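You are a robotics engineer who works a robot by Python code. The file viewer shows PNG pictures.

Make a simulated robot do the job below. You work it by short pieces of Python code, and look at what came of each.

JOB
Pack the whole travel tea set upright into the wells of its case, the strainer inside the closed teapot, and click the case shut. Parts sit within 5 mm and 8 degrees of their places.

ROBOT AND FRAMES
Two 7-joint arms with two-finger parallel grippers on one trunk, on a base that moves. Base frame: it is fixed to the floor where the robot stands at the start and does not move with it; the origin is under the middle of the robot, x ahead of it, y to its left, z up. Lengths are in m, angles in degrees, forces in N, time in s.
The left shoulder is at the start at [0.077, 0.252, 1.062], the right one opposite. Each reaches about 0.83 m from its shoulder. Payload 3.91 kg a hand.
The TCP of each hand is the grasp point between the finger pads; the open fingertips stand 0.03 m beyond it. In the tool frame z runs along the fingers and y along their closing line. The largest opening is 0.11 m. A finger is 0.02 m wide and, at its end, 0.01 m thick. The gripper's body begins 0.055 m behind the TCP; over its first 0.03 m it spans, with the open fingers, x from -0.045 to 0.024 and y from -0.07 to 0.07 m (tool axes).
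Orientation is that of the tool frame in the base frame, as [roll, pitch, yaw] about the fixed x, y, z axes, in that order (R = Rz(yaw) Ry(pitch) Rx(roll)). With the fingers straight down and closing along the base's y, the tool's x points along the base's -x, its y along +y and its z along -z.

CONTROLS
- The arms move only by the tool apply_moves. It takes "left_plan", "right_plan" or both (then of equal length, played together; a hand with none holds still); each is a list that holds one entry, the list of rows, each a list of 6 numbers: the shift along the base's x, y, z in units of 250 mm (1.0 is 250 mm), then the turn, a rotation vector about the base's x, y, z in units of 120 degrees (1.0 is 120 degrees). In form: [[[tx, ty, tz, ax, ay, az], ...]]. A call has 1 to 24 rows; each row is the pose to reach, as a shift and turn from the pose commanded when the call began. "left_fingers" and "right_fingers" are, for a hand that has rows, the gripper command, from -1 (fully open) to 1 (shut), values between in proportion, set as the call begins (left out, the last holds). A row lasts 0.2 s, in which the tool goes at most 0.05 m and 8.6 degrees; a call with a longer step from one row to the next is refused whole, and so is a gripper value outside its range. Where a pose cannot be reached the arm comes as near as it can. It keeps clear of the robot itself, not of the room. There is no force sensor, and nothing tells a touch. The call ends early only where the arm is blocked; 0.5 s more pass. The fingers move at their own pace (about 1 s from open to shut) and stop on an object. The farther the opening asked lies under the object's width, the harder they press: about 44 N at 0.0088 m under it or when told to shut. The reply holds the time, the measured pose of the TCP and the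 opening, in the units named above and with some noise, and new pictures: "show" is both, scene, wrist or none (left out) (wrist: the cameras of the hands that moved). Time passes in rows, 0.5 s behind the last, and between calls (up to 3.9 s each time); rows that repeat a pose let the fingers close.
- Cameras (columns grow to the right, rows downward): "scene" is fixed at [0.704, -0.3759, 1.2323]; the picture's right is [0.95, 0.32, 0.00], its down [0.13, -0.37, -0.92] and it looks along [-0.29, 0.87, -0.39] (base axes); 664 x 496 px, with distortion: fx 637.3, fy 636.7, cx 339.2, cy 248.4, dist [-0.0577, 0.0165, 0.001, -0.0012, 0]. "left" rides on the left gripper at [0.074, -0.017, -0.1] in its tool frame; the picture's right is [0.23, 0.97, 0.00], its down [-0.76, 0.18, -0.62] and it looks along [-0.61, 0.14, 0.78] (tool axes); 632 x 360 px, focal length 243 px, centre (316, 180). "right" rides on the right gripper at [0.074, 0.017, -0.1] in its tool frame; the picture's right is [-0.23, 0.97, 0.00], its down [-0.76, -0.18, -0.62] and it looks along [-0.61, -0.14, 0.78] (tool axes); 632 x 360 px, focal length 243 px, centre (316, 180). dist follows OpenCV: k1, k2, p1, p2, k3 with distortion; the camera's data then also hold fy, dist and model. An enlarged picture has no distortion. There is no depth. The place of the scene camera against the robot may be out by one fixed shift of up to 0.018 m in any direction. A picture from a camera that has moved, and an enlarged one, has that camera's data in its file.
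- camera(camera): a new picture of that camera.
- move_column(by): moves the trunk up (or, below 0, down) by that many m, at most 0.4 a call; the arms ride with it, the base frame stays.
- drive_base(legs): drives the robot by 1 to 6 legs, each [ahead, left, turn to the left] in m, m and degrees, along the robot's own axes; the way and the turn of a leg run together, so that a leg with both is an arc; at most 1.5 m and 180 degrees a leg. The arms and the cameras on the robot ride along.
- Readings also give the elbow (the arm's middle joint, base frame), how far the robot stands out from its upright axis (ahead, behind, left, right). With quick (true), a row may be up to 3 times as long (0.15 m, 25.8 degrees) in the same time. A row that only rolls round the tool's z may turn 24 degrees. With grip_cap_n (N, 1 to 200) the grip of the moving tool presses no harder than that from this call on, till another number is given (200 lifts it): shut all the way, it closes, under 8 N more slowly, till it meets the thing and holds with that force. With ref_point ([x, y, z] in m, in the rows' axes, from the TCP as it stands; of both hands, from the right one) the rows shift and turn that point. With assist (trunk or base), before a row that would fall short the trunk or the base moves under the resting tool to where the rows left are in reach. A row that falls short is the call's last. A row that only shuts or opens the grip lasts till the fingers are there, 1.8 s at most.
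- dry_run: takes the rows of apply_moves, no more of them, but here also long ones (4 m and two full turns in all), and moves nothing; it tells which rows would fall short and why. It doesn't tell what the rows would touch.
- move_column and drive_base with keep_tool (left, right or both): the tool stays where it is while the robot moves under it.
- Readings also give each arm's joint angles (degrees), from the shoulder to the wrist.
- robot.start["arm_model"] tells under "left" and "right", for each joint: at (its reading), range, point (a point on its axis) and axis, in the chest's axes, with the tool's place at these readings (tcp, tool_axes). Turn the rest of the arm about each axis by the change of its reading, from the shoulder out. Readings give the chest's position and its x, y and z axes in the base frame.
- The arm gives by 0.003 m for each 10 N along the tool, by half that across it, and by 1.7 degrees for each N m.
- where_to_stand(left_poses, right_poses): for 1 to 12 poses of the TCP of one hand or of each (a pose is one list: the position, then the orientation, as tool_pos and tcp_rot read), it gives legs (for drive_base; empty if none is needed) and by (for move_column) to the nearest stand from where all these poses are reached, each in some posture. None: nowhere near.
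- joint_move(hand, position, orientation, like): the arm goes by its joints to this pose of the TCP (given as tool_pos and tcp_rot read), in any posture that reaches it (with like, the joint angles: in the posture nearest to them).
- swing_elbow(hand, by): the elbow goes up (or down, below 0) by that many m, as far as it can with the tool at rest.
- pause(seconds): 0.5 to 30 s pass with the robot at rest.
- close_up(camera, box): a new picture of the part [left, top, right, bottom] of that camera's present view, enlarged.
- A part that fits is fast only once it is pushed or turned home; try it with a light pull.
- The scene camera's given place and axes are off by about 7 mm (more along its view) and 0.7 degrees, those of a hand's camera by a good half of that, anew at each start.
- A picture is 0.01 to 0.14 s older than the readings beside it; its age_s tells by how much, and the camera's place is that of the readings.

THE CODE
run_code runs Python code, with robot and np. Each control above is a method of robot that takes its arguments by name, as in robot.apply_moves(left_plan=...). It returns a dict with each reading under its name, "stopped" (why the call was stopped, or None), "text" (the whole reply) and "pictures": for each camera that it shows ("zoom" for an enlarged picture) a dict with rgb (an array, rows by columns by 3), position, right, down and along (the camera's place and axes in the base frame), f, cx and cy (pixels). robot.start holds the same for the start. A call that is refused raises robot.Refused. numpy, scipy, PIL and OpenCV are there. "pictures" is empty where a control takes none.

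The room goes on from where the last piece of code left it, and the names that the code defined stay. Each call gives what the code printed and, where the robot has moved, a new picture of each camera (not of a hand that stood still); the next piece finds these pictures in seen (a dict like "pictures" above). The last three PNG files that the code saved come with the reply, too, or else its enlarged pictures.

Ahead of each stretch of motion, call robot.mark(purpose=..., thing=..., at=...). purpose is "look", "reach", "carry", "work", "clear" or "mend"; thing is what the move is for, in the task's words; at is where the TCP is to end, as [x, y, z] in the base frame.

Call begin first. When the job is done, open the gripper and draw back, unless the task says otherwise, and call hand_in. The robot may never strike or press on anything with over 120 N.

Request:
begin()

```text
The code runs in /workdir/runs/start0.
t: 0.0
left_tool_pos: [0.3346, 0.4949, 1.0619]
left_tcp_rot: [-179.9, 0.1, 180.0]
left_width: 0.1099
left_joint angles: [61.2, 114.8, -11.7, 113.4, 117.8, -98.2, 16.6]
left_elbow: [0.0351, 0.5588, 1.1927]
right_tool_pos: [0.3635, 0.0388, 1.1151]
right_tcp_rot: [180.0, -0.1, 180.0]
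right_width: 0.1099
right_joint angles: [137.7, 1.6, -62.4, 95.6, 110.0, -115.2, 102.4]
right_elbow: [0.3941, -0.2327, 1.1644]
trunk travel left (down, up): [-0.325, 0.189]
robot x, y, heading: [0.0047, 0.0009, -0.3]
stands out: [0.461, 0.311, 0.63, 0.319]
chest position: [0.0592, 0.0005, 1.0723]
chest axes: [[0.8457, 0.0, -0.5337], [0.0, 1.0, 0.0], [0.5337, 0.0, 0.8457]]
at 0 s; pictures: scene, right, left
```

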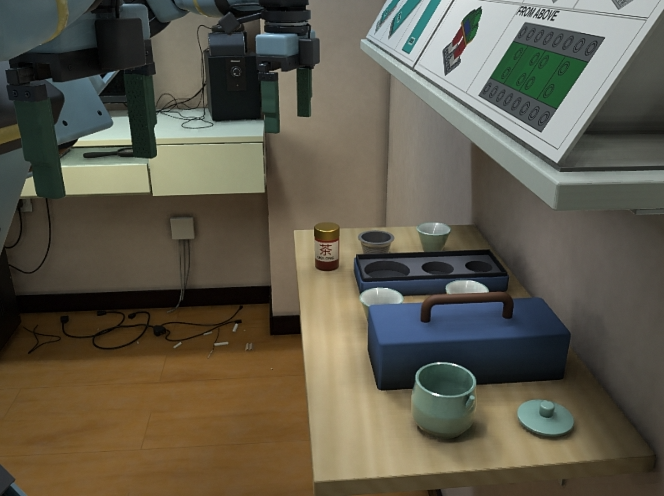

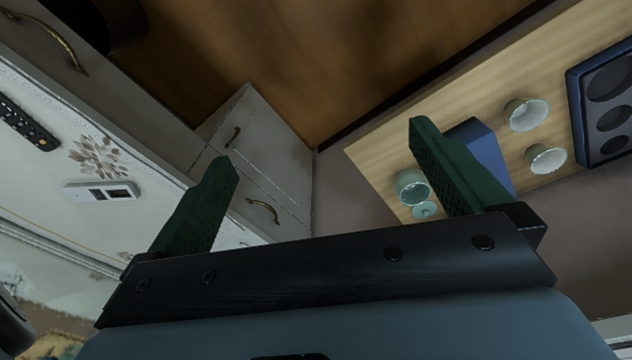

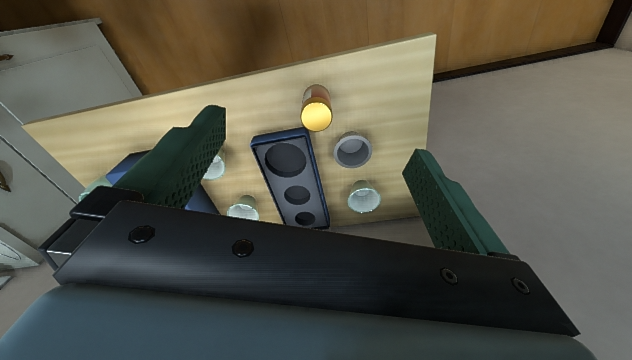

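```python
print(robot.start.keys())
for k,v in robot.start.items():
    if k not in ('pictures','text'): print(k, v)
for n,p in robot.start['pictures'].items():
    print(n,{k:v for k,v in p.items() if k!='rgb'})
from PIL import Image
import cv2
def save(p,name): Image.fromarray(p['rgb']).save(name)
a=robot.close_up(camera='scene',box=[290,200,530,380]); save(a['pictures']['zoom'],'z1.png')
b=robot.close_up(camera='scene',box=[350,0,664,220]); save(b['pictures']['zoom'],'z2.png')
c=robot.close_up(camera='scene',box=[350,280,610,470]); save(c['pictures']['zoom'],'z3.png')
print({k:v for k,v in a['pictures']['zoom'].items() if k!='rgb'}, a['pictures']['zoom']['rgb'].shape)
```

```text
dict_keys(['stopped', 'text', 't', 'left_tool_pos', 'left_tcp_rot', 'left_width', 'left_joint angles', 'left_elbow', 'right_tool_pos', 'right_tcp_rot', 'right_width', 'right_joint angles', 'right_elbow', 'trunk travel left (down, up)', 'robot x, y, heading', 'stands out', 'chest position', 'chest axes', 'pictures', 'arm_model'])
stopped None
t 0.0
left_tool_pos [0.3346, 0.4949, 1.0619]
left_tcp_rot [-179.9, 0.1, 180.0]
left_width 0.1099
left_joint angles [61.2, 114.8, -11.7, 113.4, 117.8, -98.2, 16.6]
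left_elbow [0.0351, 0.5588, 1.1927]
right_tool_pos [0.3635, 0.0388, 1.1151]
right_tcp_rot [180.0, -0.1, 180.0]
right_width 0.1099
right_joint angles [137.7, 1.6, -62.4, 95.6, 110.0, -115.2, 102.4]
right_elbow [0.3941, -0.2327, 1.1644]
trunk travel left (down, up) [-0.325, 0.189]
robot x, y, heading [0.0047, 0.0009, -0.3]
stands out [0.461, 0.311, 0.63, 0.319]
chest position [0.0592, 0.0005, 1.0723]
chest axes [[0.8457, 0.0, -0.5337], [0.0, 1.0, 0.0], [0.5337, 0.0, 0.8457]]
arm_model {'left': {'at': [61.21, 114.76, -11.66, 113.4, 117.76, -98.17, 16.62], 'range': [[-66.0, 170.0], [-23.0, 147.0], [-147.0, 147.0], [2.0, 144.0], [-164.0, 164.0], [-115.0, 115.0], [-172.0, 172.0]], 'point': [[0.02, 0.182, 0.0], [0.02, 0.252, 0.0], [-0.0166, 0.3427, 0.0201], [-0.0832, 0.5568, 0.0902], [-0.0143, 0.5549, 0.1665], [0.1374, 0.4958, 0.2974], [0.1667, 0.4958, 0.2509]], 'axis': [[0.0, -1.0, 0.0], [0.4816, 0.0, 0.8764], [0.367, -0.9081, -0.2017], [0.6821, 0.4101, -0.6054], [-0.7263, 0.283, -0.6265], [-0.2419, -0.9582, -0.1525], [-0.5337, 0.0002, 0.8457]], 'slides': [False, False, False, False, False, False, False], 'tcp': [0.2388, 0.4958, 0.1367], 'tool_axes': [[-0.8457, 0.0, -0.5337], [0.0001, 1.0, -0.0002], [0.5337, -0.0002, -0.8457]]}, 'right': {'at': [137.68, 1.6, -62.37, 95.64, 109.97, -115.17, 102.36], 'range': [[-66.0, 170.0], [-23.0, 147.0], [-147.0, 147.0], [2.0, 144.0], [-164.0, 164.0], [-115.0, 115.0], [-172.0, 172.0]], 'point': [[0.02, -0.182, 0.0], [0.02, -0.252, 0.0], [0.0872, -0.2548, 0.0738], [0.2342, -0.2347, 0.2559], [0.2149, -0.1461, 0.3041], [0.1333, 0.0386, 0.3576], [0.1626, 0.0386, 0.3111]], 'axis': [[0.0, -1.0, 0.0], [0.7393, 0.0, -0.6733], [0.6731, -0.028, 0.7391], [-0.6638, -0.4635, 0.587], [-0.3908, 0.8841, 0.2563], [0.8261, 0.214, 0.5213], [0.5337, 0.0, -0.8457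]], 'slides': [False, False, False, False, False, False, False], 'tcp': [0.2347, 0.0386, 0.197], 'tool_axes': [[-0.8457, 0.0001, -0.5337], [0.0, 1.0, 0.0001], [0.5337, 0.0, -0.8457]]}}
scene {'position': array([ 0.704 , -0.3759,  1.2323]), 'right': array([0.9474, 0.3201, 0.    ]), 'down': array([ 0.1258, -0.3722, -0.9196]), 'along': array([-0.2943,  0.8712, -0.3929]), 'f': 637.3, 'cx': 339.2, 'cy': 248.4, 'fy': 636.7, 'dist': array([-0.0577,  0.0165,  0.001 , -0.0012,  0.    ]), 'model': 'radial', 'age_s': 0.026}
right {'position': array([0.2892, 0.0554, 1.2144]), 'right': array([ 2.271e-01,  9.739e-01, -4.000e-04]), 'down': array([ 0.7615, -0.1772,  0.6235]), 'along': array([ 0.6071, -0.1419, -0.7818]), 'f': 242.6, 'cx': 316.0, 'cy': 180.0, 'age_s': 0.024}
left {'position': array([0.2603, 0.4786, 1.1606]), 'right': array([-2.289e-01,  9.734e-01,  4.000e-04]), 'down': array([0.7609, 0.1787, 0.6238]), 'along': array([ 0.6071,  0.1431, -0.7816]), 'f': 242.6, 'cx': 316.0, 'cy': 180.0, 'age_s': 0.039}
{'position': array([ 0.704 , -0.3759,  1.2323]), 'right': array([0.9474, 0.3201, 0.    ]), 'down': array([ 0.1258, -0.3722, -0.9196]), 'along': array([-0.2943,  0.8712, -0.3929]), 'f': 1749.0, 'cx': 135.5, 'cy': 133.8, 'age_s': 0.026} (498, 664, 3)
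at 0 s; pictures: z1.png, z2.png, z3.png
```

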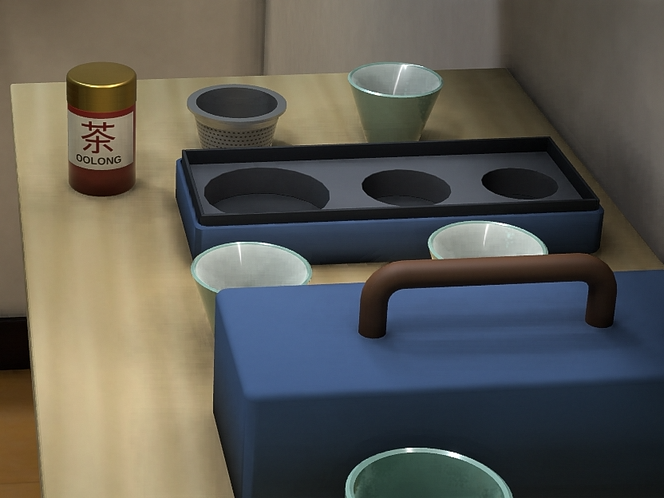

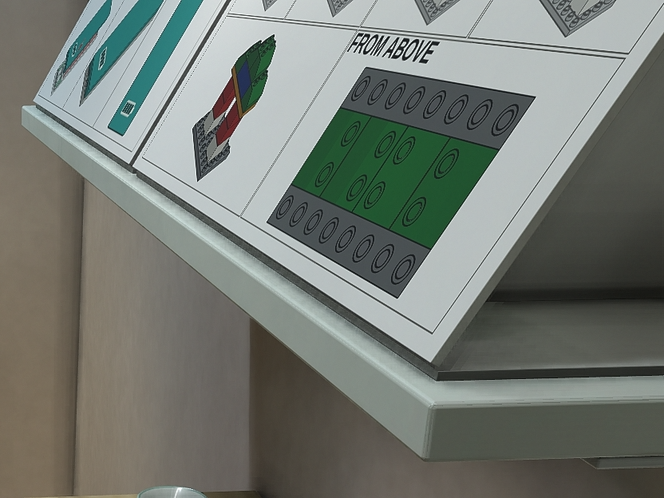

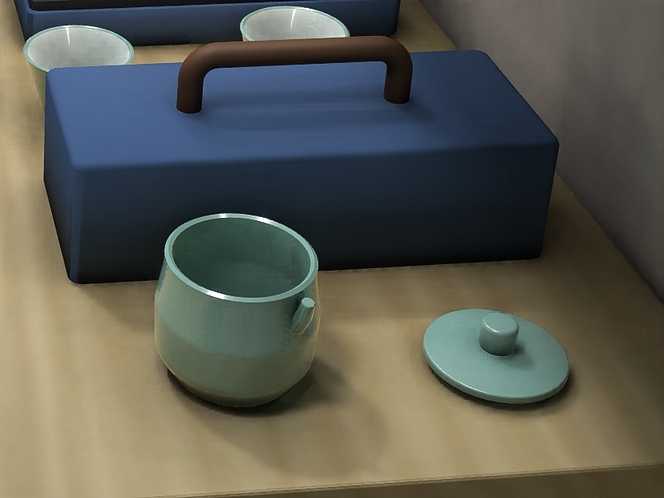

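```python
S0=robot.start['pictures']
a=robot.close_up(camera='left',box=[180,60,420,240]); save(a['pictures']['zoom'],'z1.png'); L0z=a['pictures']['zoom']
b=robot.close_up(camera='right',box=[380,30,632,230]); save(b['pictures']['zoom'],'z2.png'); R0z=b['pictures']['zoom']
for n in S0: save(S0[n],n+'0.png')
im=Image.fromarray(S0['scene']['rgb']).resize((1328,992),Image.LANCZOS); im.save('z3.png')
for p in (L0z,R0z): print({k:v for k,v in p.items() if k!='rgb'}, p['rgb'].shape)
```

```text
{'position': array([0.2603, 0.4786, 1.1606]), 'right': array([-2.289e-01,  9.734e-01,  4.000e-04]), 'down': array([0.7609, 0.1787, 0.6238]), 'along': array([ 0.6071,  0.1431, -0.7816]), 'f': 485.3, 'cx': 348.0, 'cy': 240.0, 'age_s': 0.039} (360, 632, 3)
{'position': array([0.2892, 0.0554, 1.2144]), 'right': array([ 2.271e-01,  9.739e-01, -4.000e-04]), 'down': array([ 0.7615, -0.1772,  0.6235]), 'along': array([ 0.6071, -0.1419, -0.7818]), 'f': 436.7, 'cx': 63.2, 'cy': 270.0, 'age_s': 0.024} (360, 632, 3)
at 0 s; pictures: right0.png, left0.png, z3.png
```

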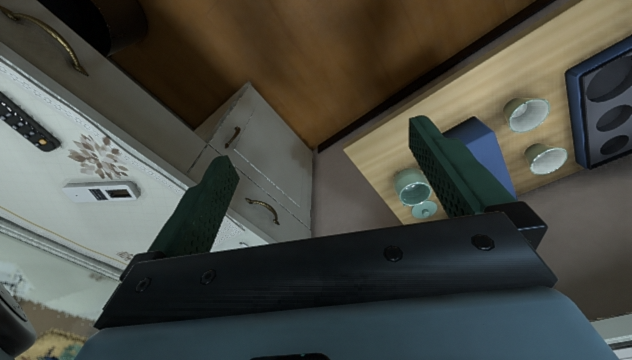

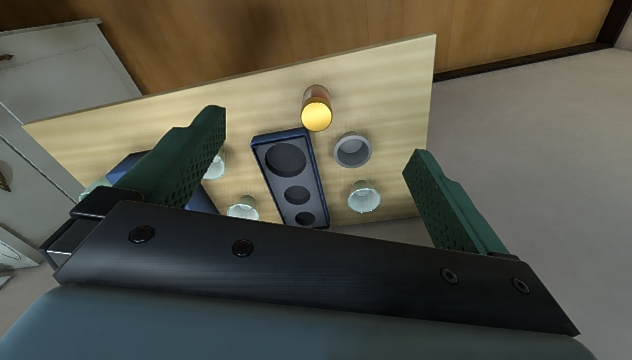

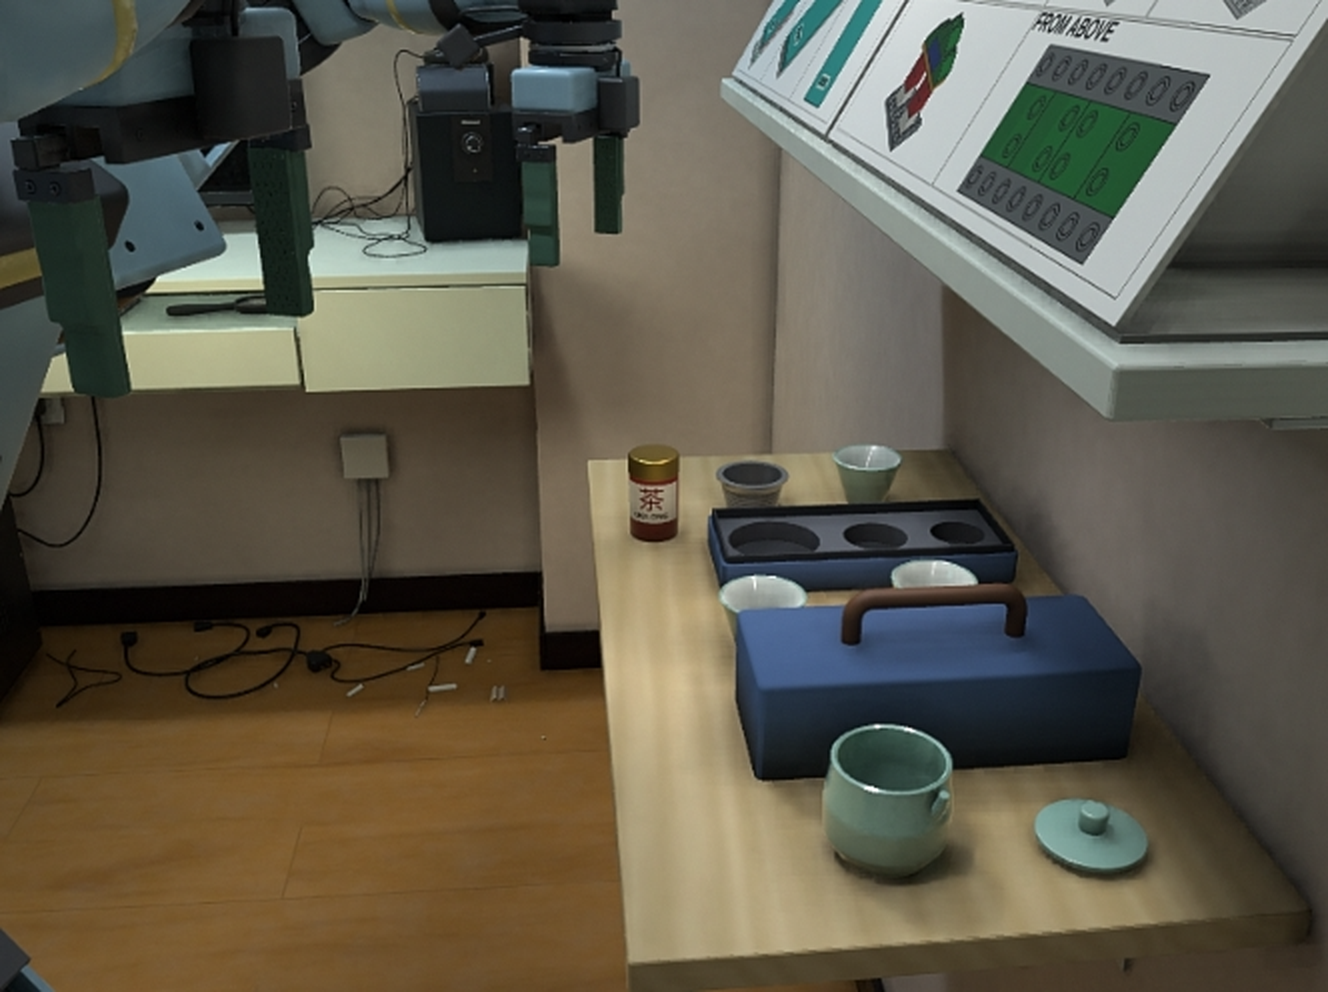

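```python
def zoom(cam,box,name=None):
    p=robot.close_up(camera=cam,box=box)['pictures']['zoom']
    if name: save(p,name)
    return p
def ray(p,u,v):
    fy=p.get('fy',p['f'])
    if 'dist' in p and p.get('dist') is not None:
        K=np.array([[p['f'],0,p['cx']],[0,fy,p['cy']],[0,0,1]])
        x,y=cv2.undistortPoints(np.array([[[u,v]]],float),K,np.array(p['dist'],float))[0,0]
    else:
        x,y=(u-p['cx'])/p['f'],(v-p['cy'])/fy
    d=np.array(p['along'])+x*np.array(p['right'])+y*np.array(p['down'])
    return np.array(p['position'],float),d/np.linalg.norm(d)
def onz(p,u,v,z):
    o,d=ray(p,u,v); return o+d*(z-o[2])/d[2]
def proj(p,X):
    X=np.atleast_2d(X)-np.array(p['position'])
    z=X@np.array(p['along']); x=X@np.array(p['right'])/z; y=X@np.array(p['down'])/z
    if p.get('dist') is not None:
        k1,k2,p1,p2,k3=p['dist']; r2=x*x+y*y; s=1+k1*r2+k2*r2*r2+k3*r2**3
        x,y=x*s+2*p1*x*y+p2*(r2+2*x*x), y*s+p1*(r2+2*y*y)+2*p2*x*y
    return np.stack([p['f']*x+p['cx'],p.get('fy',p['f'])*y+p['cy']],1)
def tri(*obs):
    A=np.zeros((3,3));b=np.zeros(3);R=[ray(*o) for o in obs]
    for o,d in R:
        M=np.eye(3)-np.outer(d,d);A+=M;b+=M@o
    X=np.linalg.solve(A,b)
    return X,[np.linalg.norm(np.cross(X-o,d)) for o,d in R]
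ZL1=zoom('left',[270,75,400,160],'z1.png')
ZL2=zoom('left',[240,120,390,235],'z2.png')
ZR1=zoom('right',[490,35,632,185],'z3.png')
for p in (ZL1,ZL2,ZR1): print(p['f'],p['cx'],p['cy'],p['rgb'].shape)
```

```text
1027.6 235.5 444.7 (360, 632, 3)
759.6 319.1 187.8 (360, 632, 3)
582.3 -126.4 348.0 (360, 632, 3)
at 0 s; pictures: z1.png, z2.png, z3.png
```

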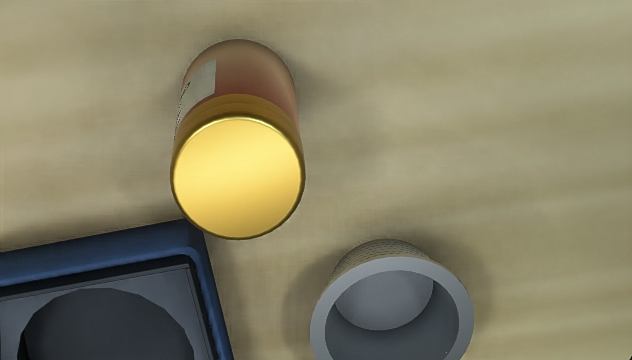

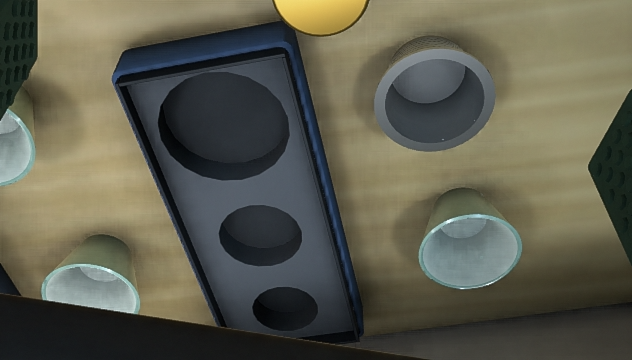

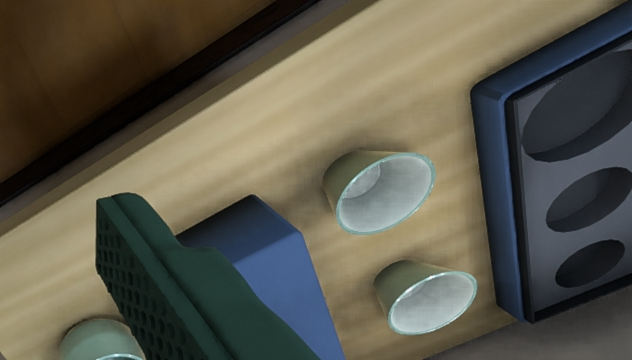

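```python
ZS1=zoom('scene',[300,210,410,292],'z1.png')
ZS2=zoom('scene',[405,210,525,300],'z2.png')
ZS3=zoom('scene',[350,240,470,330],'z3.png')
for p in (ZS1,ZS2,ZS3): print(p['f'],p['cx'],p['cy'],p['rgb'].shape)
```

```text
3842.2 236.4 233.2 (498, 664, 3)
3493.1 -361.1 212.7 (498, 664, 3)
3511.0 -59.6 46.7 (498, 664, 3)
at 0 s; pictures: z1.png, z2.png, z3.png
```

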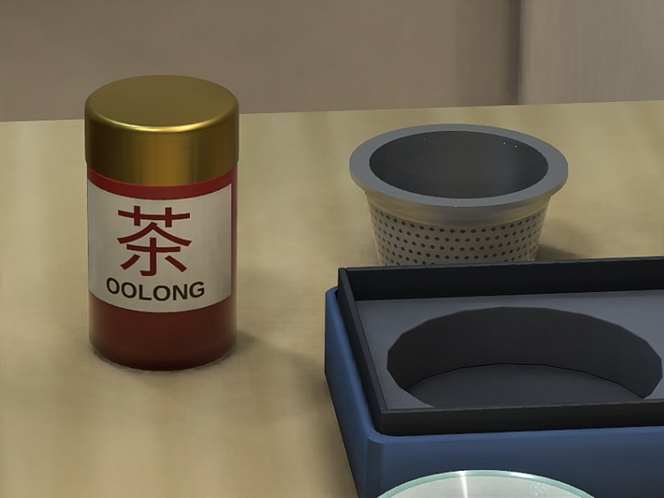

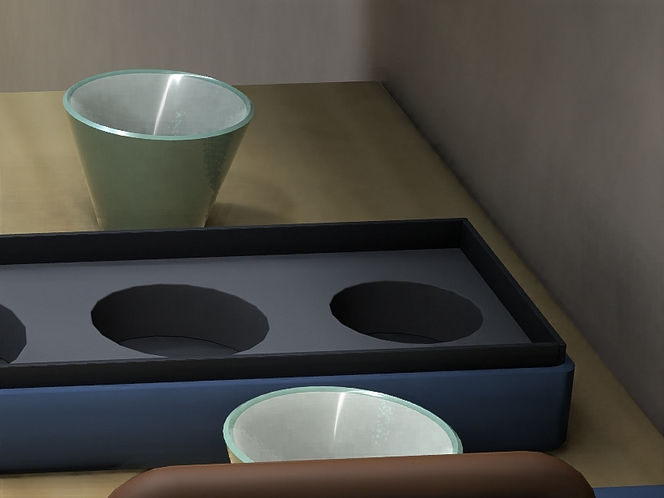

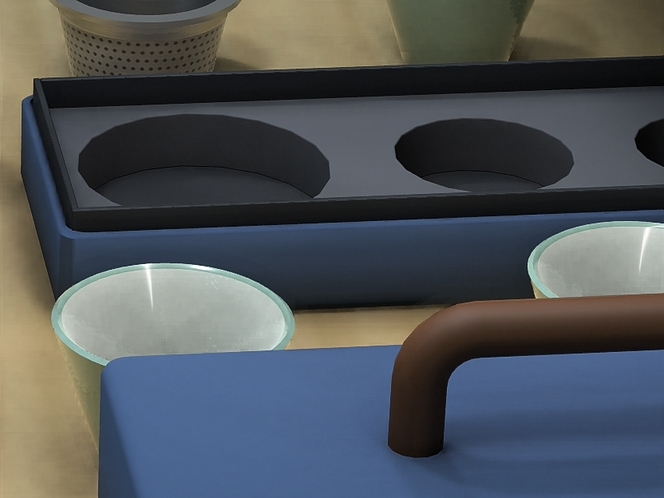

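```python
ZS4=zoom('scene',[390,350,510,445],'z1.png')
ZS5=zoom('scene',[490,375,600,455],'z2.png')
ZS6=zoom('scene',[355,270,585,400],'z3.png')
for p in (ZS4,ZS5,ZS6): print(p['f'],p['cx'],p['cy'],p['rgb'].shape)
```

```text
3282.2 -243.5 -524.5 (498, 664, 3)
3734.0 -889.1 -739.0 (498, 664, 3)
1815.1 -45.1 -0.3 (498, 664, 3)
at 0 s; pictures: z1.png, z2.png, z3.png
```

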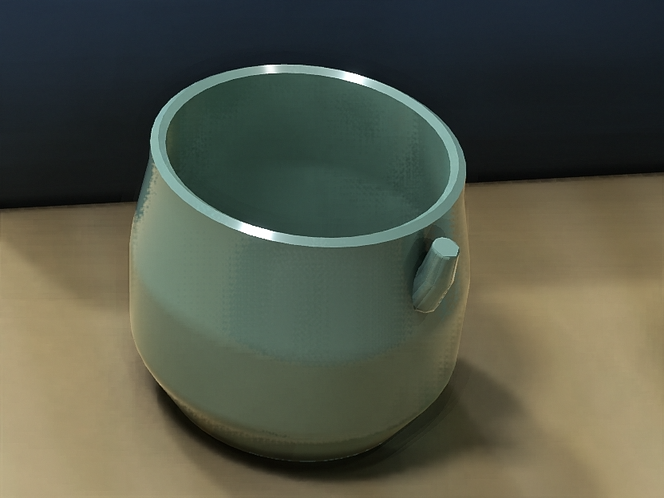

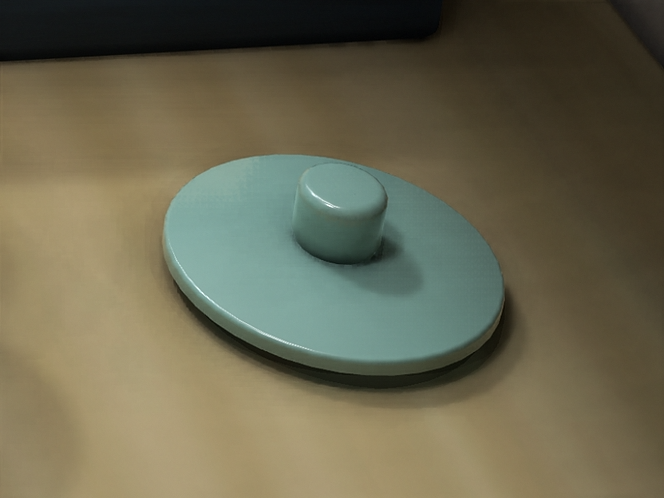

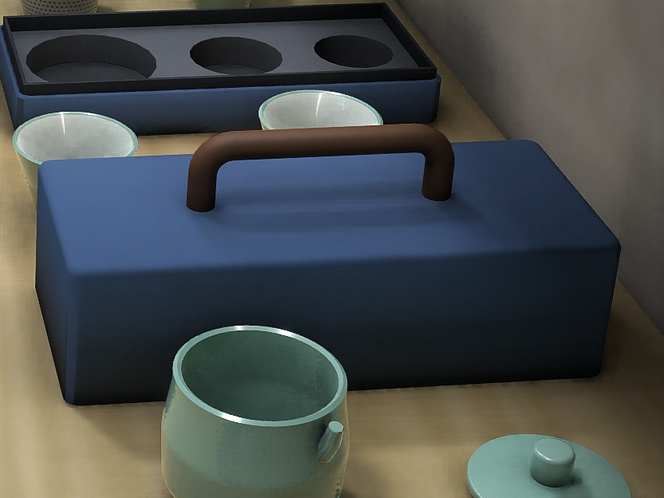

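```python
S=S0['scene'];L=S0['left'];R=S0['right']
np.set_printoptions(precision=4,suppress=True,linewidth=150)
def T(n,*o):
    X,e=tri(*o); print(n,X,np.round(e,4)); return X
T('tin top',(ZS1,162,101),(ZL1,238,177))
T('strainer top',(ZS1,459,165),(ZL2,435,100))
T('cupC top',(ZS2,159,104),(ZL2,470,251))
T('cupA top',(ZS3,173,318),(ZR1,385,193))
T('cupB top',(ZS6,320,111),(ZR1,432,303))
T('cupB top',(ZS6,320,111),(ZL2,91,294))
T('cupB top',(ZR1,432,303),(ZL2,91,294))
T('well1',(ZS3,204,166),(ZL2,224,125))
T('well2',(ZS2,180,322),(ZL2,260,235))
T('well2',(ZR1,590,199),(ZL2,260,235))
T('well3',(ZS2,406,312),(ZL2,285,308))
T('well3',(ZR1,590,263),(ZL2,285,308))
T('well3',(ZR1,590,263),(ZS2,406,312))
T('table far-left corner',(S,293.5,230),(L,436,34))
T('table near-left corner',(S,314,481),(L,23,124))
T('table near-left corner',(S,314,481),(R,344,149))
T('table near-left corner',(L,23,124),(R,344,149))
T('pot top',(ZS4,308,155),(R,415,193))
T('potlid',(ZS5,343,187),(R,426,211))
T('lidcorner bottom',(ZS6,36,288),(ZR1,253,195))
T('lidcorner top',(ZS6,38,164),(ZR1,302,233))
```

```text
tin top [0.3855 0.5087 0.8688] [0.001 0.001]
strainer top [0.4465 0.5828 0.8303] [0.0011 0.0011]
cupC top [0.5345 0.6327 0.8385] [0.0013 0.0013]
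cupA top [0.5203 0.3468 0.8471] [0.0031 0.0031]
cupB top [0.6228 0.4063 0.8497] [0.0024 0.0024]
cupB top [0.6204 0.4212 0.8403] [0.0004 0.0004]
cupB top [0.6337 0.4203 0.8347] [0.0043 0.0043]
well1 [0.4924 0.4808 0.8213] [0.001 0.001]
well2 [0.5649 0.5135 0.8213] [0.0019 0.0019]
well2 [0.5755 0.5155 0.818 ] [0.0039 0.0039]
well3 [0.6239 0.541  0.8214] [0.0021 0.0021]
well3 [0.637  0.5438 0.8171] [0.0038 0.0038]
well3 [0.6256 0.5253 0.8306] [0.0039 0.0039]
table far-left corner [0.2714 0.6401 0.7991] [0.0001 0.0001]
table near-left corner [0.536  0.0557 0.7966] [0.0026 0.0026]
table near-left corner [0.5395 0.0494 0.806 ] [0.0042 0.0042]
table near-left corner [0.5457 0.0516 0.7942] [0.0042 0.0042]
pot top [0.6357 0.1694 0.8605] [0.0031 0.0031]
potlid [0.7373 0.2087 0.8232] [0.0012 0.0012]
lidcorner bottom [0.5228 0.2822 0.8083] [0.0052 0.0052]
lidcorner top [0.5221 0.2828 0.8693] [0.0051 0.0051]
at 0 s; pictures: none, as the robot has not moved
```

```python
ZR2=zoom('right',[520,270,632,360],'z1.png')
ZL3=zoom('left',[0,200,200,360],'z2.png')
ZS7=zoom('scene',[480,100,664,240],'z3.png')
for p in (ZR2,ZL3,ZS7): print(p['f'],p['cx'],p['cy'],p['rgb'].shape)
```

```text
970.5 -632.0 -360.0 (360, 632, 3)
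545.9 711.0 -45.0 (360, 632, 3)
2217.1 -490.0 527.4 (498, 664, 3)
at 0 s; pictures: z1.png, z2.png, z3.png
```

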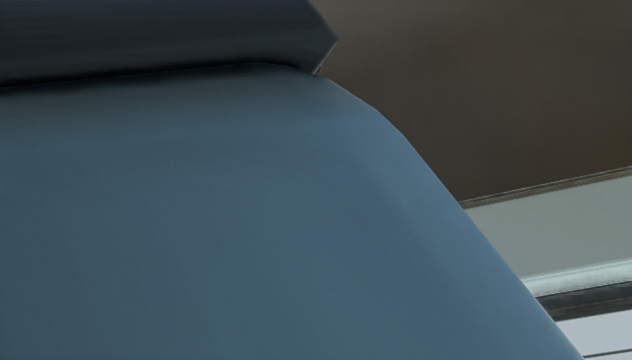

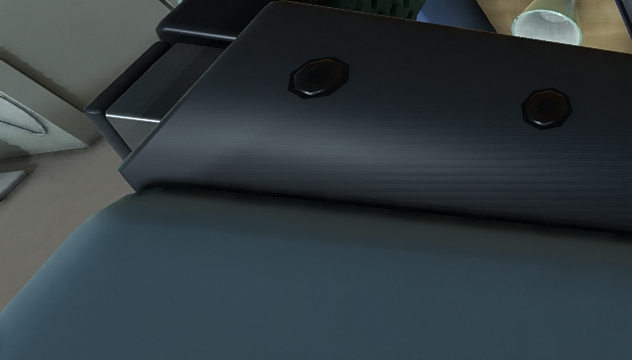

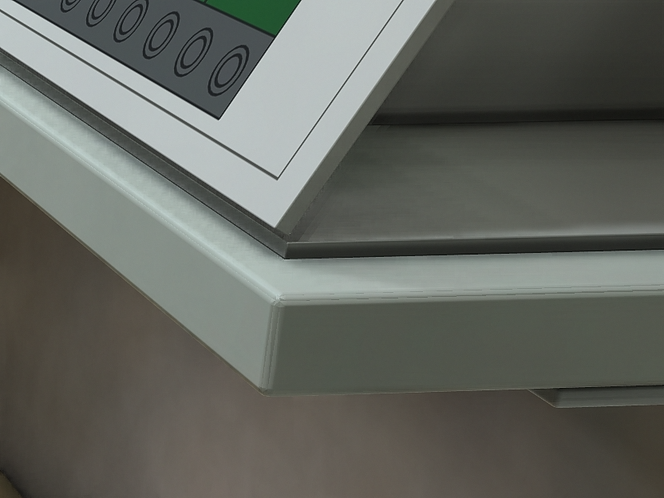

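```python
th=np.radians(24.6); U=np.array([np.cos(th),np.sin(th),0]); V=np.array([-np.sin(th),np.cos(th),0]); Z=np.array([0,0,1.])
RT=np.stack([U,V,Z])
def uvz(X): return np.asarray(X)@RT.T
def line2(o1,o2):
    (a,da),(b,db)=ray(*o1),ray(*o2); a,da,b,db=uvz(a),uvz(da),uvz(b),uvz(db)
    t=np.linalg.solve(np.array([[da[0],-db[0]],[da[2],-db[2]]]),np.array([b[0]-a[0],b[2]-a[2]]))
    return a+t[0]*da,b+t[1]*db
print('bottom',line2((ZS7,264,393),(ZR2,550,186)))
print('top',line2((ZS7,275,299),(ZR2,580,265)))
print('top far',line2((S,361,41),(ZR2,580,265)))
for n,px in dict(nl=(314,481),fl=(293.5,230),fr=(473,225),nr=(654,454)).items(): print(n,uvz(onz(S,*px,0.797)), onz(S,*px,0.797))
print(uvz(onz(L,436,34,.797)),uvz(onz(L,23,124,.797)),uvz(onz(L,420,216,.797)),uvz(onz(R,344,149,.797)),uvz(onz(R,405,223,.797)))
```

```text
bottom (array([ 0.6265, -0.3388,  1.1218]), array([ 0.6265, -0.0029,  1.1218]))
top (array([ 0.6263, -0.3383,  1.1361]), array([ 0.6263, -0.0087,  1.1361]))
top far (array([0.6386, 0.4935, 1.1333]), array([ 0.6386, -0.0065,  1.1333]))
nl [ 0.5079 -0.1733  0.797 ] [0.5339 0.0538 0.797 ]
fl [0.5132 0.4743 0.797 ] [0.2692 0.6449 0.797 ]
fr [0.8549 0.4654 0.797 ] [0.5835 0.779  0.797 ]
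nr [ 0.8487 -0.1753  0.797 ] [0.8447 0.1939 0.797 ]
[0.5138 0.4699 0.797 ] [ 0.5131 -0.1722  0.797 ] [0.8633 0.4718 0.797 ] [ 0.5208 -0.1811  0.797 ] [ 0.8002 -0.1796  0.797 ]
at 0 s; pictures: none, as the robot has not moved
```

```python
ZS8=zoom('scene',[160,0,360,150],'z1.png')
ZS9=zoom('scene',[0,0,270,205],'z2.png')
ZS10=zoom('scene',[340,0,480,105],'z3.png')
for p in (ZS8,ZS9,ZS10): print(p['f'],p['cx'],p['cy'],p['rgb'].shape)
```

```text
2070.1 592.2 818.6 (498, 664, 3)
1503.3 822.4 600.5 (498, 664, 3)
2942.2 0.5 1163.1 (498, 664, 3)
at 0 s; pictures: z1.png, z2.png, z3.png
```

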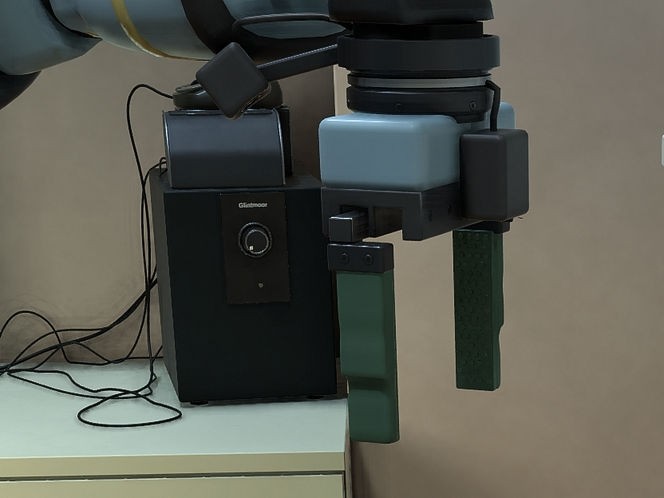

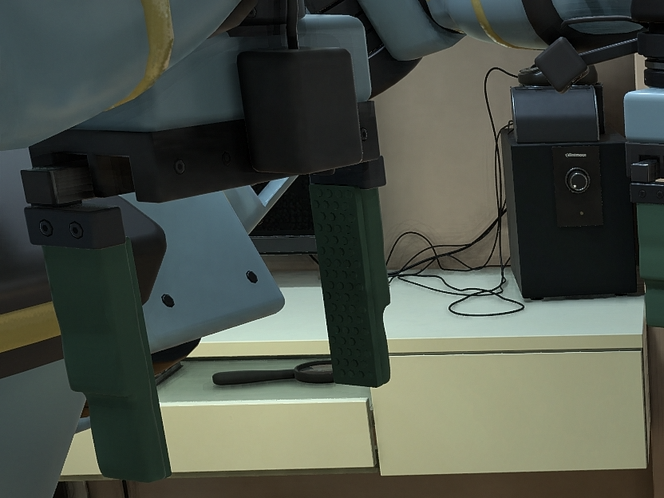

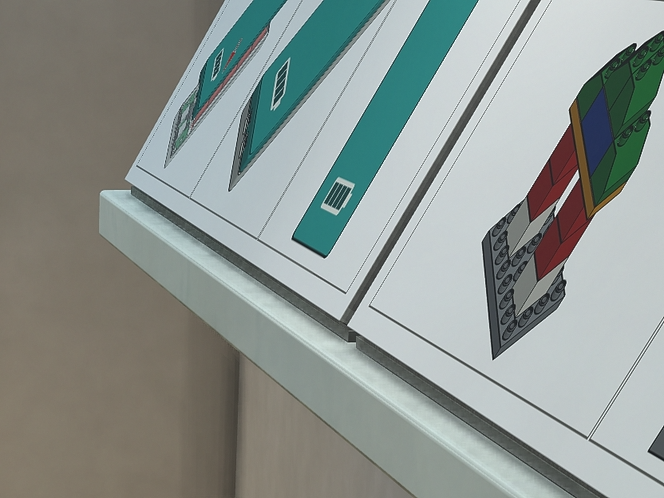

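```python
from scipy.spatial.transform import Rotation as Rot
from PIL import ImageDraw
def pose(r,h): return np.array(r[h+'_tool_pos']),Rot.from_euler('xyz',r[h+'_tcp_rot'],degrees=True).as_matrix()
def fingerlines(p,Rm,w):
    out=[]
    for s in (-1,1):
        c=np.array([[x,s*y,0.03] for x,y in ((-.01,w/2),(.01,w/2),(.01,w/2+.01),(-.01,w/2+.01),(-.01,w/2))])
        out.append(c@Rm.T+p)
        for q in c[:4]: out.append(np.array([q,q-[0,0,0.03]])@Rm.T+p)
    return out
def overlay(p,lines,name,scale=2,col=(255,0,0),crop=None):
    im=Image.fromarray(p['rgb']); im=im.resize((im.width*scale,im.height*scale),Image.LANCZOS); d=ImageDraw.Draw(im)
    for l in lines:
        q=(proj(p,l)+0.0)*scale
        d.line([tuple(x) for x in q],fill=col,width=1)
    if crop: im=im.crop([c*scale for c in crop])
    if name: im.save(name)
    return im
pl,Rl=pose(robot.start,'left'); pr,Rr=pose(robot.start,'right')
FL1=zoom('left',[170,90,270,150]); FL2=zoom('left',[380,135,480,195])
FR1=zoom('right',[170,140,270,200]); FR2=zoom('right',[380,100,480,160])
ims=[overlay(FL1,fingerlines(pl,Rl,.11),None,1),overlay(FL2,fingerlines(pl,Rl,.11),None,1),overlay(FR1,fingerlines(pr,Rr,.11),None,1),overlay(FR2,fingerlines(pr,Rr,.11),None,1)]
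def mont(ims,name,nc=2):
    w,h=max(i.width for i in ims),max(i.height for i in ims); M=Image.new('RGB',(w*nc,h*((len(ims)+nc-1)//nc)))
    for k,i in enumerate(ims): M.paste(i,(w*(k%nc),h*(k//nc)))
    M.save(name)
mont(ims,'z1.png')
FS1=zoom('scene',[235,70,345,150]); FS2=zoom('scene',[0,130,110,210]); FS3=zoom('scene',[90,100,200,180])
ims=[overlay(FS1,fingerlines(pl,Rl,.11),None,1),overlay(FS2,fingerlines(pr,Rr,.11),None,1),overlay(FS3,fingerlines(pr,Rr,.11),None,1)]
mont(ims,'z2.png')
```

```text
at 0 s; pictures: z1.png, z2.png
```

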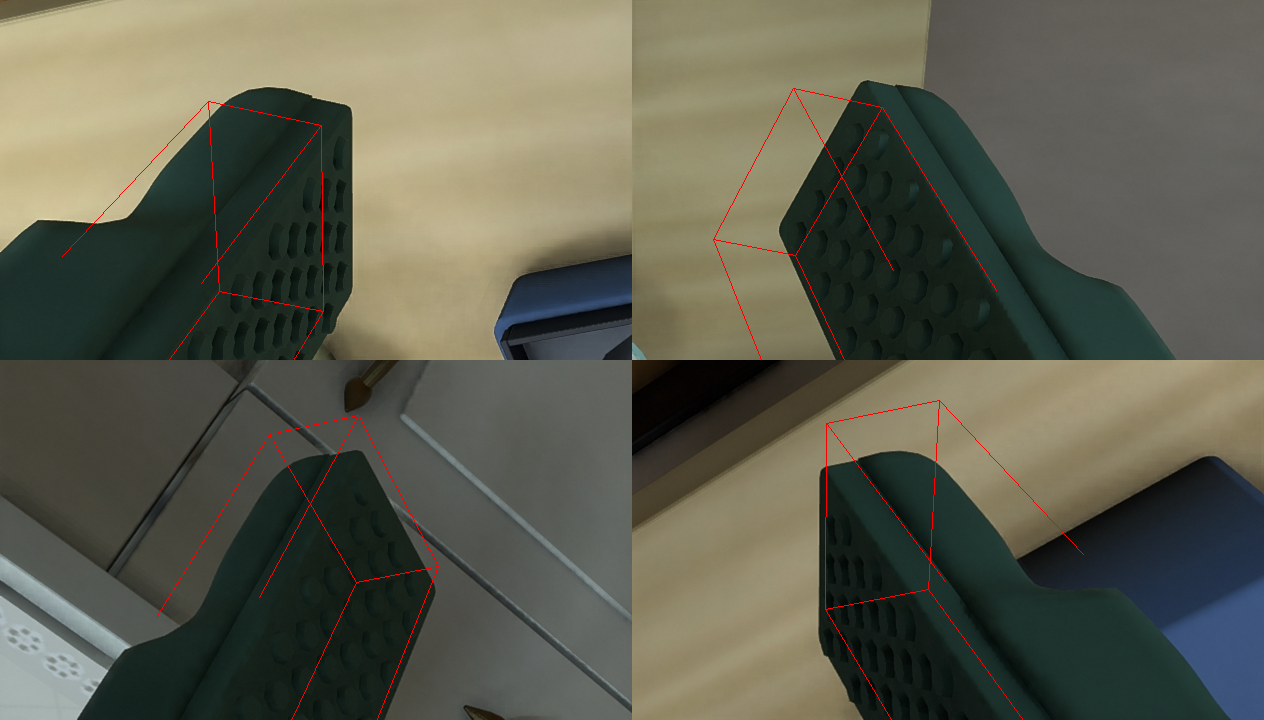

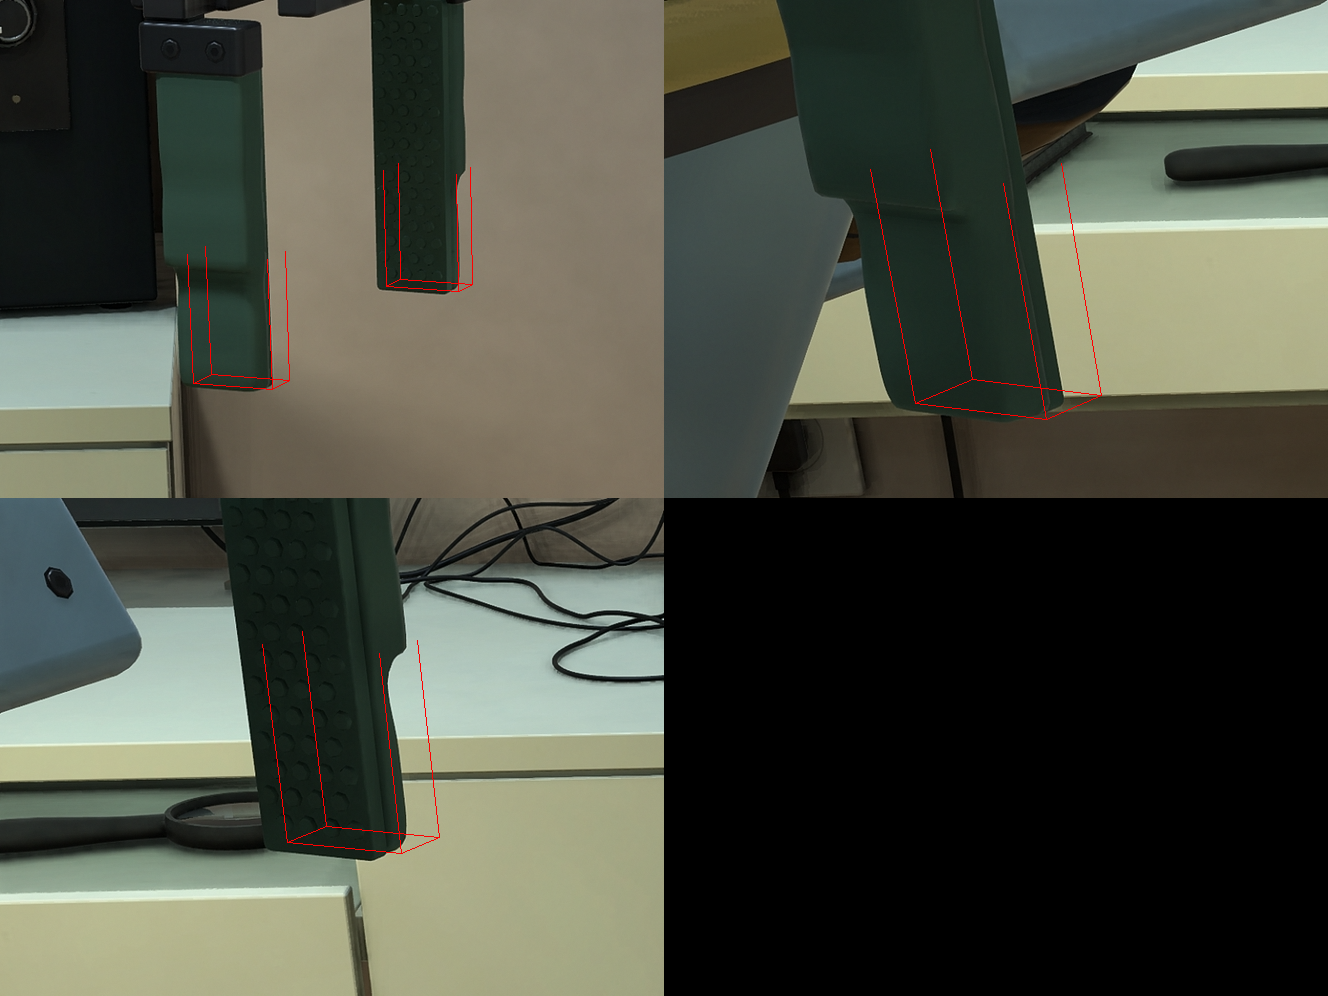

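```python
from scipy.optimize import least_squares
CAL={'scene':np.zeros(6),'left':np.zeros(6),'right':np.zeros(6)}
def tag(p,c): p['cam']=c; return p
for p in (S,ZS1,ZS2,ZS3,ZS4,ZS5,ZS6,ZS7,ZS8,ZS9,ZS10,FS1,FS2,FS3): tag(p,'scene')
for p in (L,ZL1,ZL2,ZL3,FL1,FL2): tag(p,'left')
for p in (R,ZR1,ZR2,FR1,FR2): tag(p,'right')
def cor(p,cal=None):
    c=(cal or CAL)[p['cam']]
    M=np.stack([p['right'],p['down'],p['along']],1).astype(float)
    u_,s_,vt=np.linalg.svd(M); M=u_@vt
    q=dict(p); q['position']=np.array(p['position'])+M@c[:3]; M=M@Rot.from_rotvec(c[3:]).as_matrix()
    q['right'],q['down'],q['along']=M.T
    return q
def zoom(cam,box,name=None):
    p=tag(robot.close_up(camera=cam,box=[int(round(b)) for b in box])['pictures']['zoom'],cam)
    if name: save(p,name)
    return p
def tp(p,Rm,x,y,z=.03): return p+Rm@np.array([x,y,z])
known=[(FL1,tp(pl,Rl,.01,-.055),(352,106)),(FL1,tp(pl,Rl,-.01,-.055),(352,292)),(FL2,tp(pl,Rl,.01,.055),(232,79)),(FL2,tp(pl,Rl,-.01,.055),(146,231)),
(FR1,tp(pr,Rr,.01,-.055),(360,90)),(FR1,tp(pr,Rr,-.01,-.055),(436,230)),(FR2,tp(pr,Rr,.01,.055),(188,107)),(FR2,tp(pr,Rr,-.01,.055),(187,280)),
(FS1,tp(pl,Rl,.01,.055),(378,289)),(FS1,tp(pl,Rl,-.01,.055),(449,294)),(FS3,tp(pr,Rr,.01,.055),(266,352)),(FS3,tp(pr,Rr,-.01,.055),(376,363)),(FS1,tp(pl,Rl,-.01,-.055),(272,386)),(FS2,tp(pr,Rr,-.01,-.055),(400,407))]
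pts={'tin':[(ZS1,162,101),(ZL1,238,177)],'str':[(ZS1,459,165),(ZL2,435,100)],'cupC':[(ZS2,159,104),(ZL2,470,251)],'cupA':[(ZS3,173,318),(ZR1,385,193)],
'cupB':[(ZS6,320,111),(ZR1,432,303),(ZL2,91,294)],'w1':[(ZS3,204,166),(ZL2,224,125)],'w2':[(ZS2,180,322),(ZL2,260,235),(ZR1,590,199)],'w3':[(ZS2,406,312),(ZL2,285,308),(ZR1,590,263)],
'fl':[(S,293.5,230),(L,436,34)],'nl':[(S,314,481),(L,23,124),(R,344,149)],'pot':[(ZS4,308,155),(R,415,193)],'plid':[(ZS5,343,187),(R,426,211)],
'c1':[(ZS3,72,208),(ZL2,117,83),(ZR1,508,95)],'c2':[(ZS3,34,78),(ZL2,297,53)],'c3':[(ZS2,566,345),(ZR1,531,322)]}
names=list(pts); X0=np.array([tri(*pts[n])[0] for n in names])
PRI={'scene':np.r_[.009,.009,.012,[np.radians(.6)]*3],'left':np.r_[.003,.003,.005,[np.radians(.35)]*3],'right':np.r_[.003,.003,.005,[np.radians(.35)]*3]}
def res(x):
    cal={'scene':x[:6],'left':x[6:12],'right':x[12:18]}; r=[cal[k]/PRI[k] for k in cal]
    for p,X,uv in known:
        d=np.linalg.norm(X-p['position']); r.append((proj(cor(p,cal),X)[0]-uv)/(p['f']*0.0006/d))
    for n,X in zip(names,x[18:].reshape(-1,3)):
        for p,u,v in pts[n]:
            r.append((proj(cor(p,cal),X)[0]-(u,v))/(1.0 if p['f']<700 and p['f']!=ZR1['f'] else 2.0))
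    return np.concatenate(r)
s=least_squares(res,np.r_[np.zeros(18),X0.ravel()],loss='soft_l1',x_scale=0.01)
CAL={'scene':s.x[:6],'left':s.x[6:12],'right':s.x[12:18]}
for k in CAL: print(k,CAL[k][:3]*1000,np.degrees(CAL[k][3:]))
P0=dict(zip(names,s.x[18:].reshape(-1,3)))
for n in names: print(n,P0[n],uvz(P0[n]))
print(np.round(res(s.x),1))
```

```text
scene [ 5.2764 -2.0624  1.1811] [-0.0583 -0.1484 -0.0688]
left [-2.7217  0.1473  5.0462] [-0.2057 -0.7863 -0.0967]
right [ 0.5284 -2.8683 -1.0339] [ 0.1179 -0.0442 -0.2056]
tin [0.3895 0.5027 0.8721] [0.5634 0.2949 0.8721]
str [0.4501 0.5745 0.8344] [0.6484 0.335  0.8344]
cupC [0.5373 0.6232 0.8425] [0.7479 0.343  0.8425]
cupA [0.52   0.3524 0.8431] [0.6196 0.104  0.8431]
cupB [0.6233 0.4141 0.8442] [0.7392 0.117  0.8442]
w1 [0.4957 0.4743 0.8254] [0.6482 0.2249 0.8254]
w2 [0.5672 0.5064 0.8253] [0.7265 0.2243 0.8253]
w3 [0.6256 0.5328 0.8254] [0.7906 0.2241 0.8254]
fl [0.2783 0.6295 0.8047] [0.5151 0.4565 0.8047]
nl [0.5392 0.0524 0.8022] [ 0.5121 -0.1768  0.8022]
pot [0.6367 0.1734 0.8574] [ 0.6511 -0.1074  0.8574]
plid [0.7396 0.2129 0.822 ] [ 0.7611 -0.1143  0.822 ]
c1 [0.4749 0.4188 0.8347] [0.6061 0.1831 0.8347]
c2 [0.4388 0.5016 0.8325] [0.6078 0.2734 0.8325]
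c3 [0.6705 0.5061 0.8339] [0.8203 0.1811 0.8339]
[ 0.6 -0.2  0.1 -0.1 -0.2 -0.1 -0.9  0.   1.  -0.6 -2.2 -0.3  0.2 -1.  -0.2  0.3 -0.1 -0.6  0.2 -0.5  0.4  0.9 -0.1 -0.6 -0.5  0.3 -0.2 -0.7  0.5
  0.6 -0.2 -0.7 -0.2  0.7 -0.5  0.2 -0.2  0.2 -1.2 -0.  -0.2  0.1  2.1 -0.6  0.8 -0.2 -0.1  0.1  0.   0.2 -0.2  0.1  0.1  0.4 -0.2  0.2  0.1  0.6
 -0.   0.   0.1  0.1 -0.3  1.2  0.8 -0.3 -0.3  1.4 -0.2  0.2  0.1  0.6  0.2 -0.5  0.3 -0.3 -1.2 -0.4  0.2 -0.5  0.1 -0.3 -0.9 -0.6  0.  -0.  -0.
 -0.   0.3 -0.1 -0.1  0.1 -0.4 -0.7 -0.   0.   0.1  0.1 -0.1  0.1  1.   1.7  0.1  0.4 -0.4 -1.   4.3  1.1  0.6 -0.3 -0.2 -1.8  0.  -0.1 -0.1 -0.2]
at 0 s; pictures: none, as the robot has not moved
```

```python
def circ(c,r,n=72,a0=0,a1=360):
    a=np.radians(np.linspace(a0,a1,n)); return np.array(c)+r*np.stack([np.cos(a),np.sin(a),0*a],1)
def zoomat(cam,base,X,rad,name=None):
    u,v=proj(cor(base),X)[0]; H,W=base['rgb'].shape[:2]
    d=np.dot(np.array(X)-base['position'],base['along']); h=max(rad*base['f']/d, H/12); w=h*W/H
    u=min(max(u,w),W-w); v=min(max(v,h),H-h)
    return zoom(cam,[max(u-w,0),max(v-h,0),min(u+w,W),min(v+h,H)],name)
Zs={}
for n,cams in dict(tin='SL',str='SL',cupC='SL',cupA='SLR',cupB='SLR',w1='SLR',w2='SLR',w3='SLR',pot='SR',plid='SR').items():
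    for c in cams:
        Zs[n,c]=zoomat({'S':'scene','L':'left','R':'right'}[c],{'S':S,'L':L,'R':R}[c],P0[n]-[0,0,0.015 if n in('tin','pot','cupC','str') else 0],0.05)
rad=dict(tin=.021,str=.029,cupC=.030,cupA=.03,cupB=.03,w1=.038,w2=.026,w3=.023,pot=.031,plid=.008)
for c,fn in zip('SLR',('z1.png','z2.png','z3.png')):
    mont([overlay(cor(Zs[n,cc]),[circ(P0[n],rad[n])],None,1) for (n,cc) in Zs if cc==c],fn,3)
```

```text
at 0 s; pictures: z1.png, z2.png, z3.png
```

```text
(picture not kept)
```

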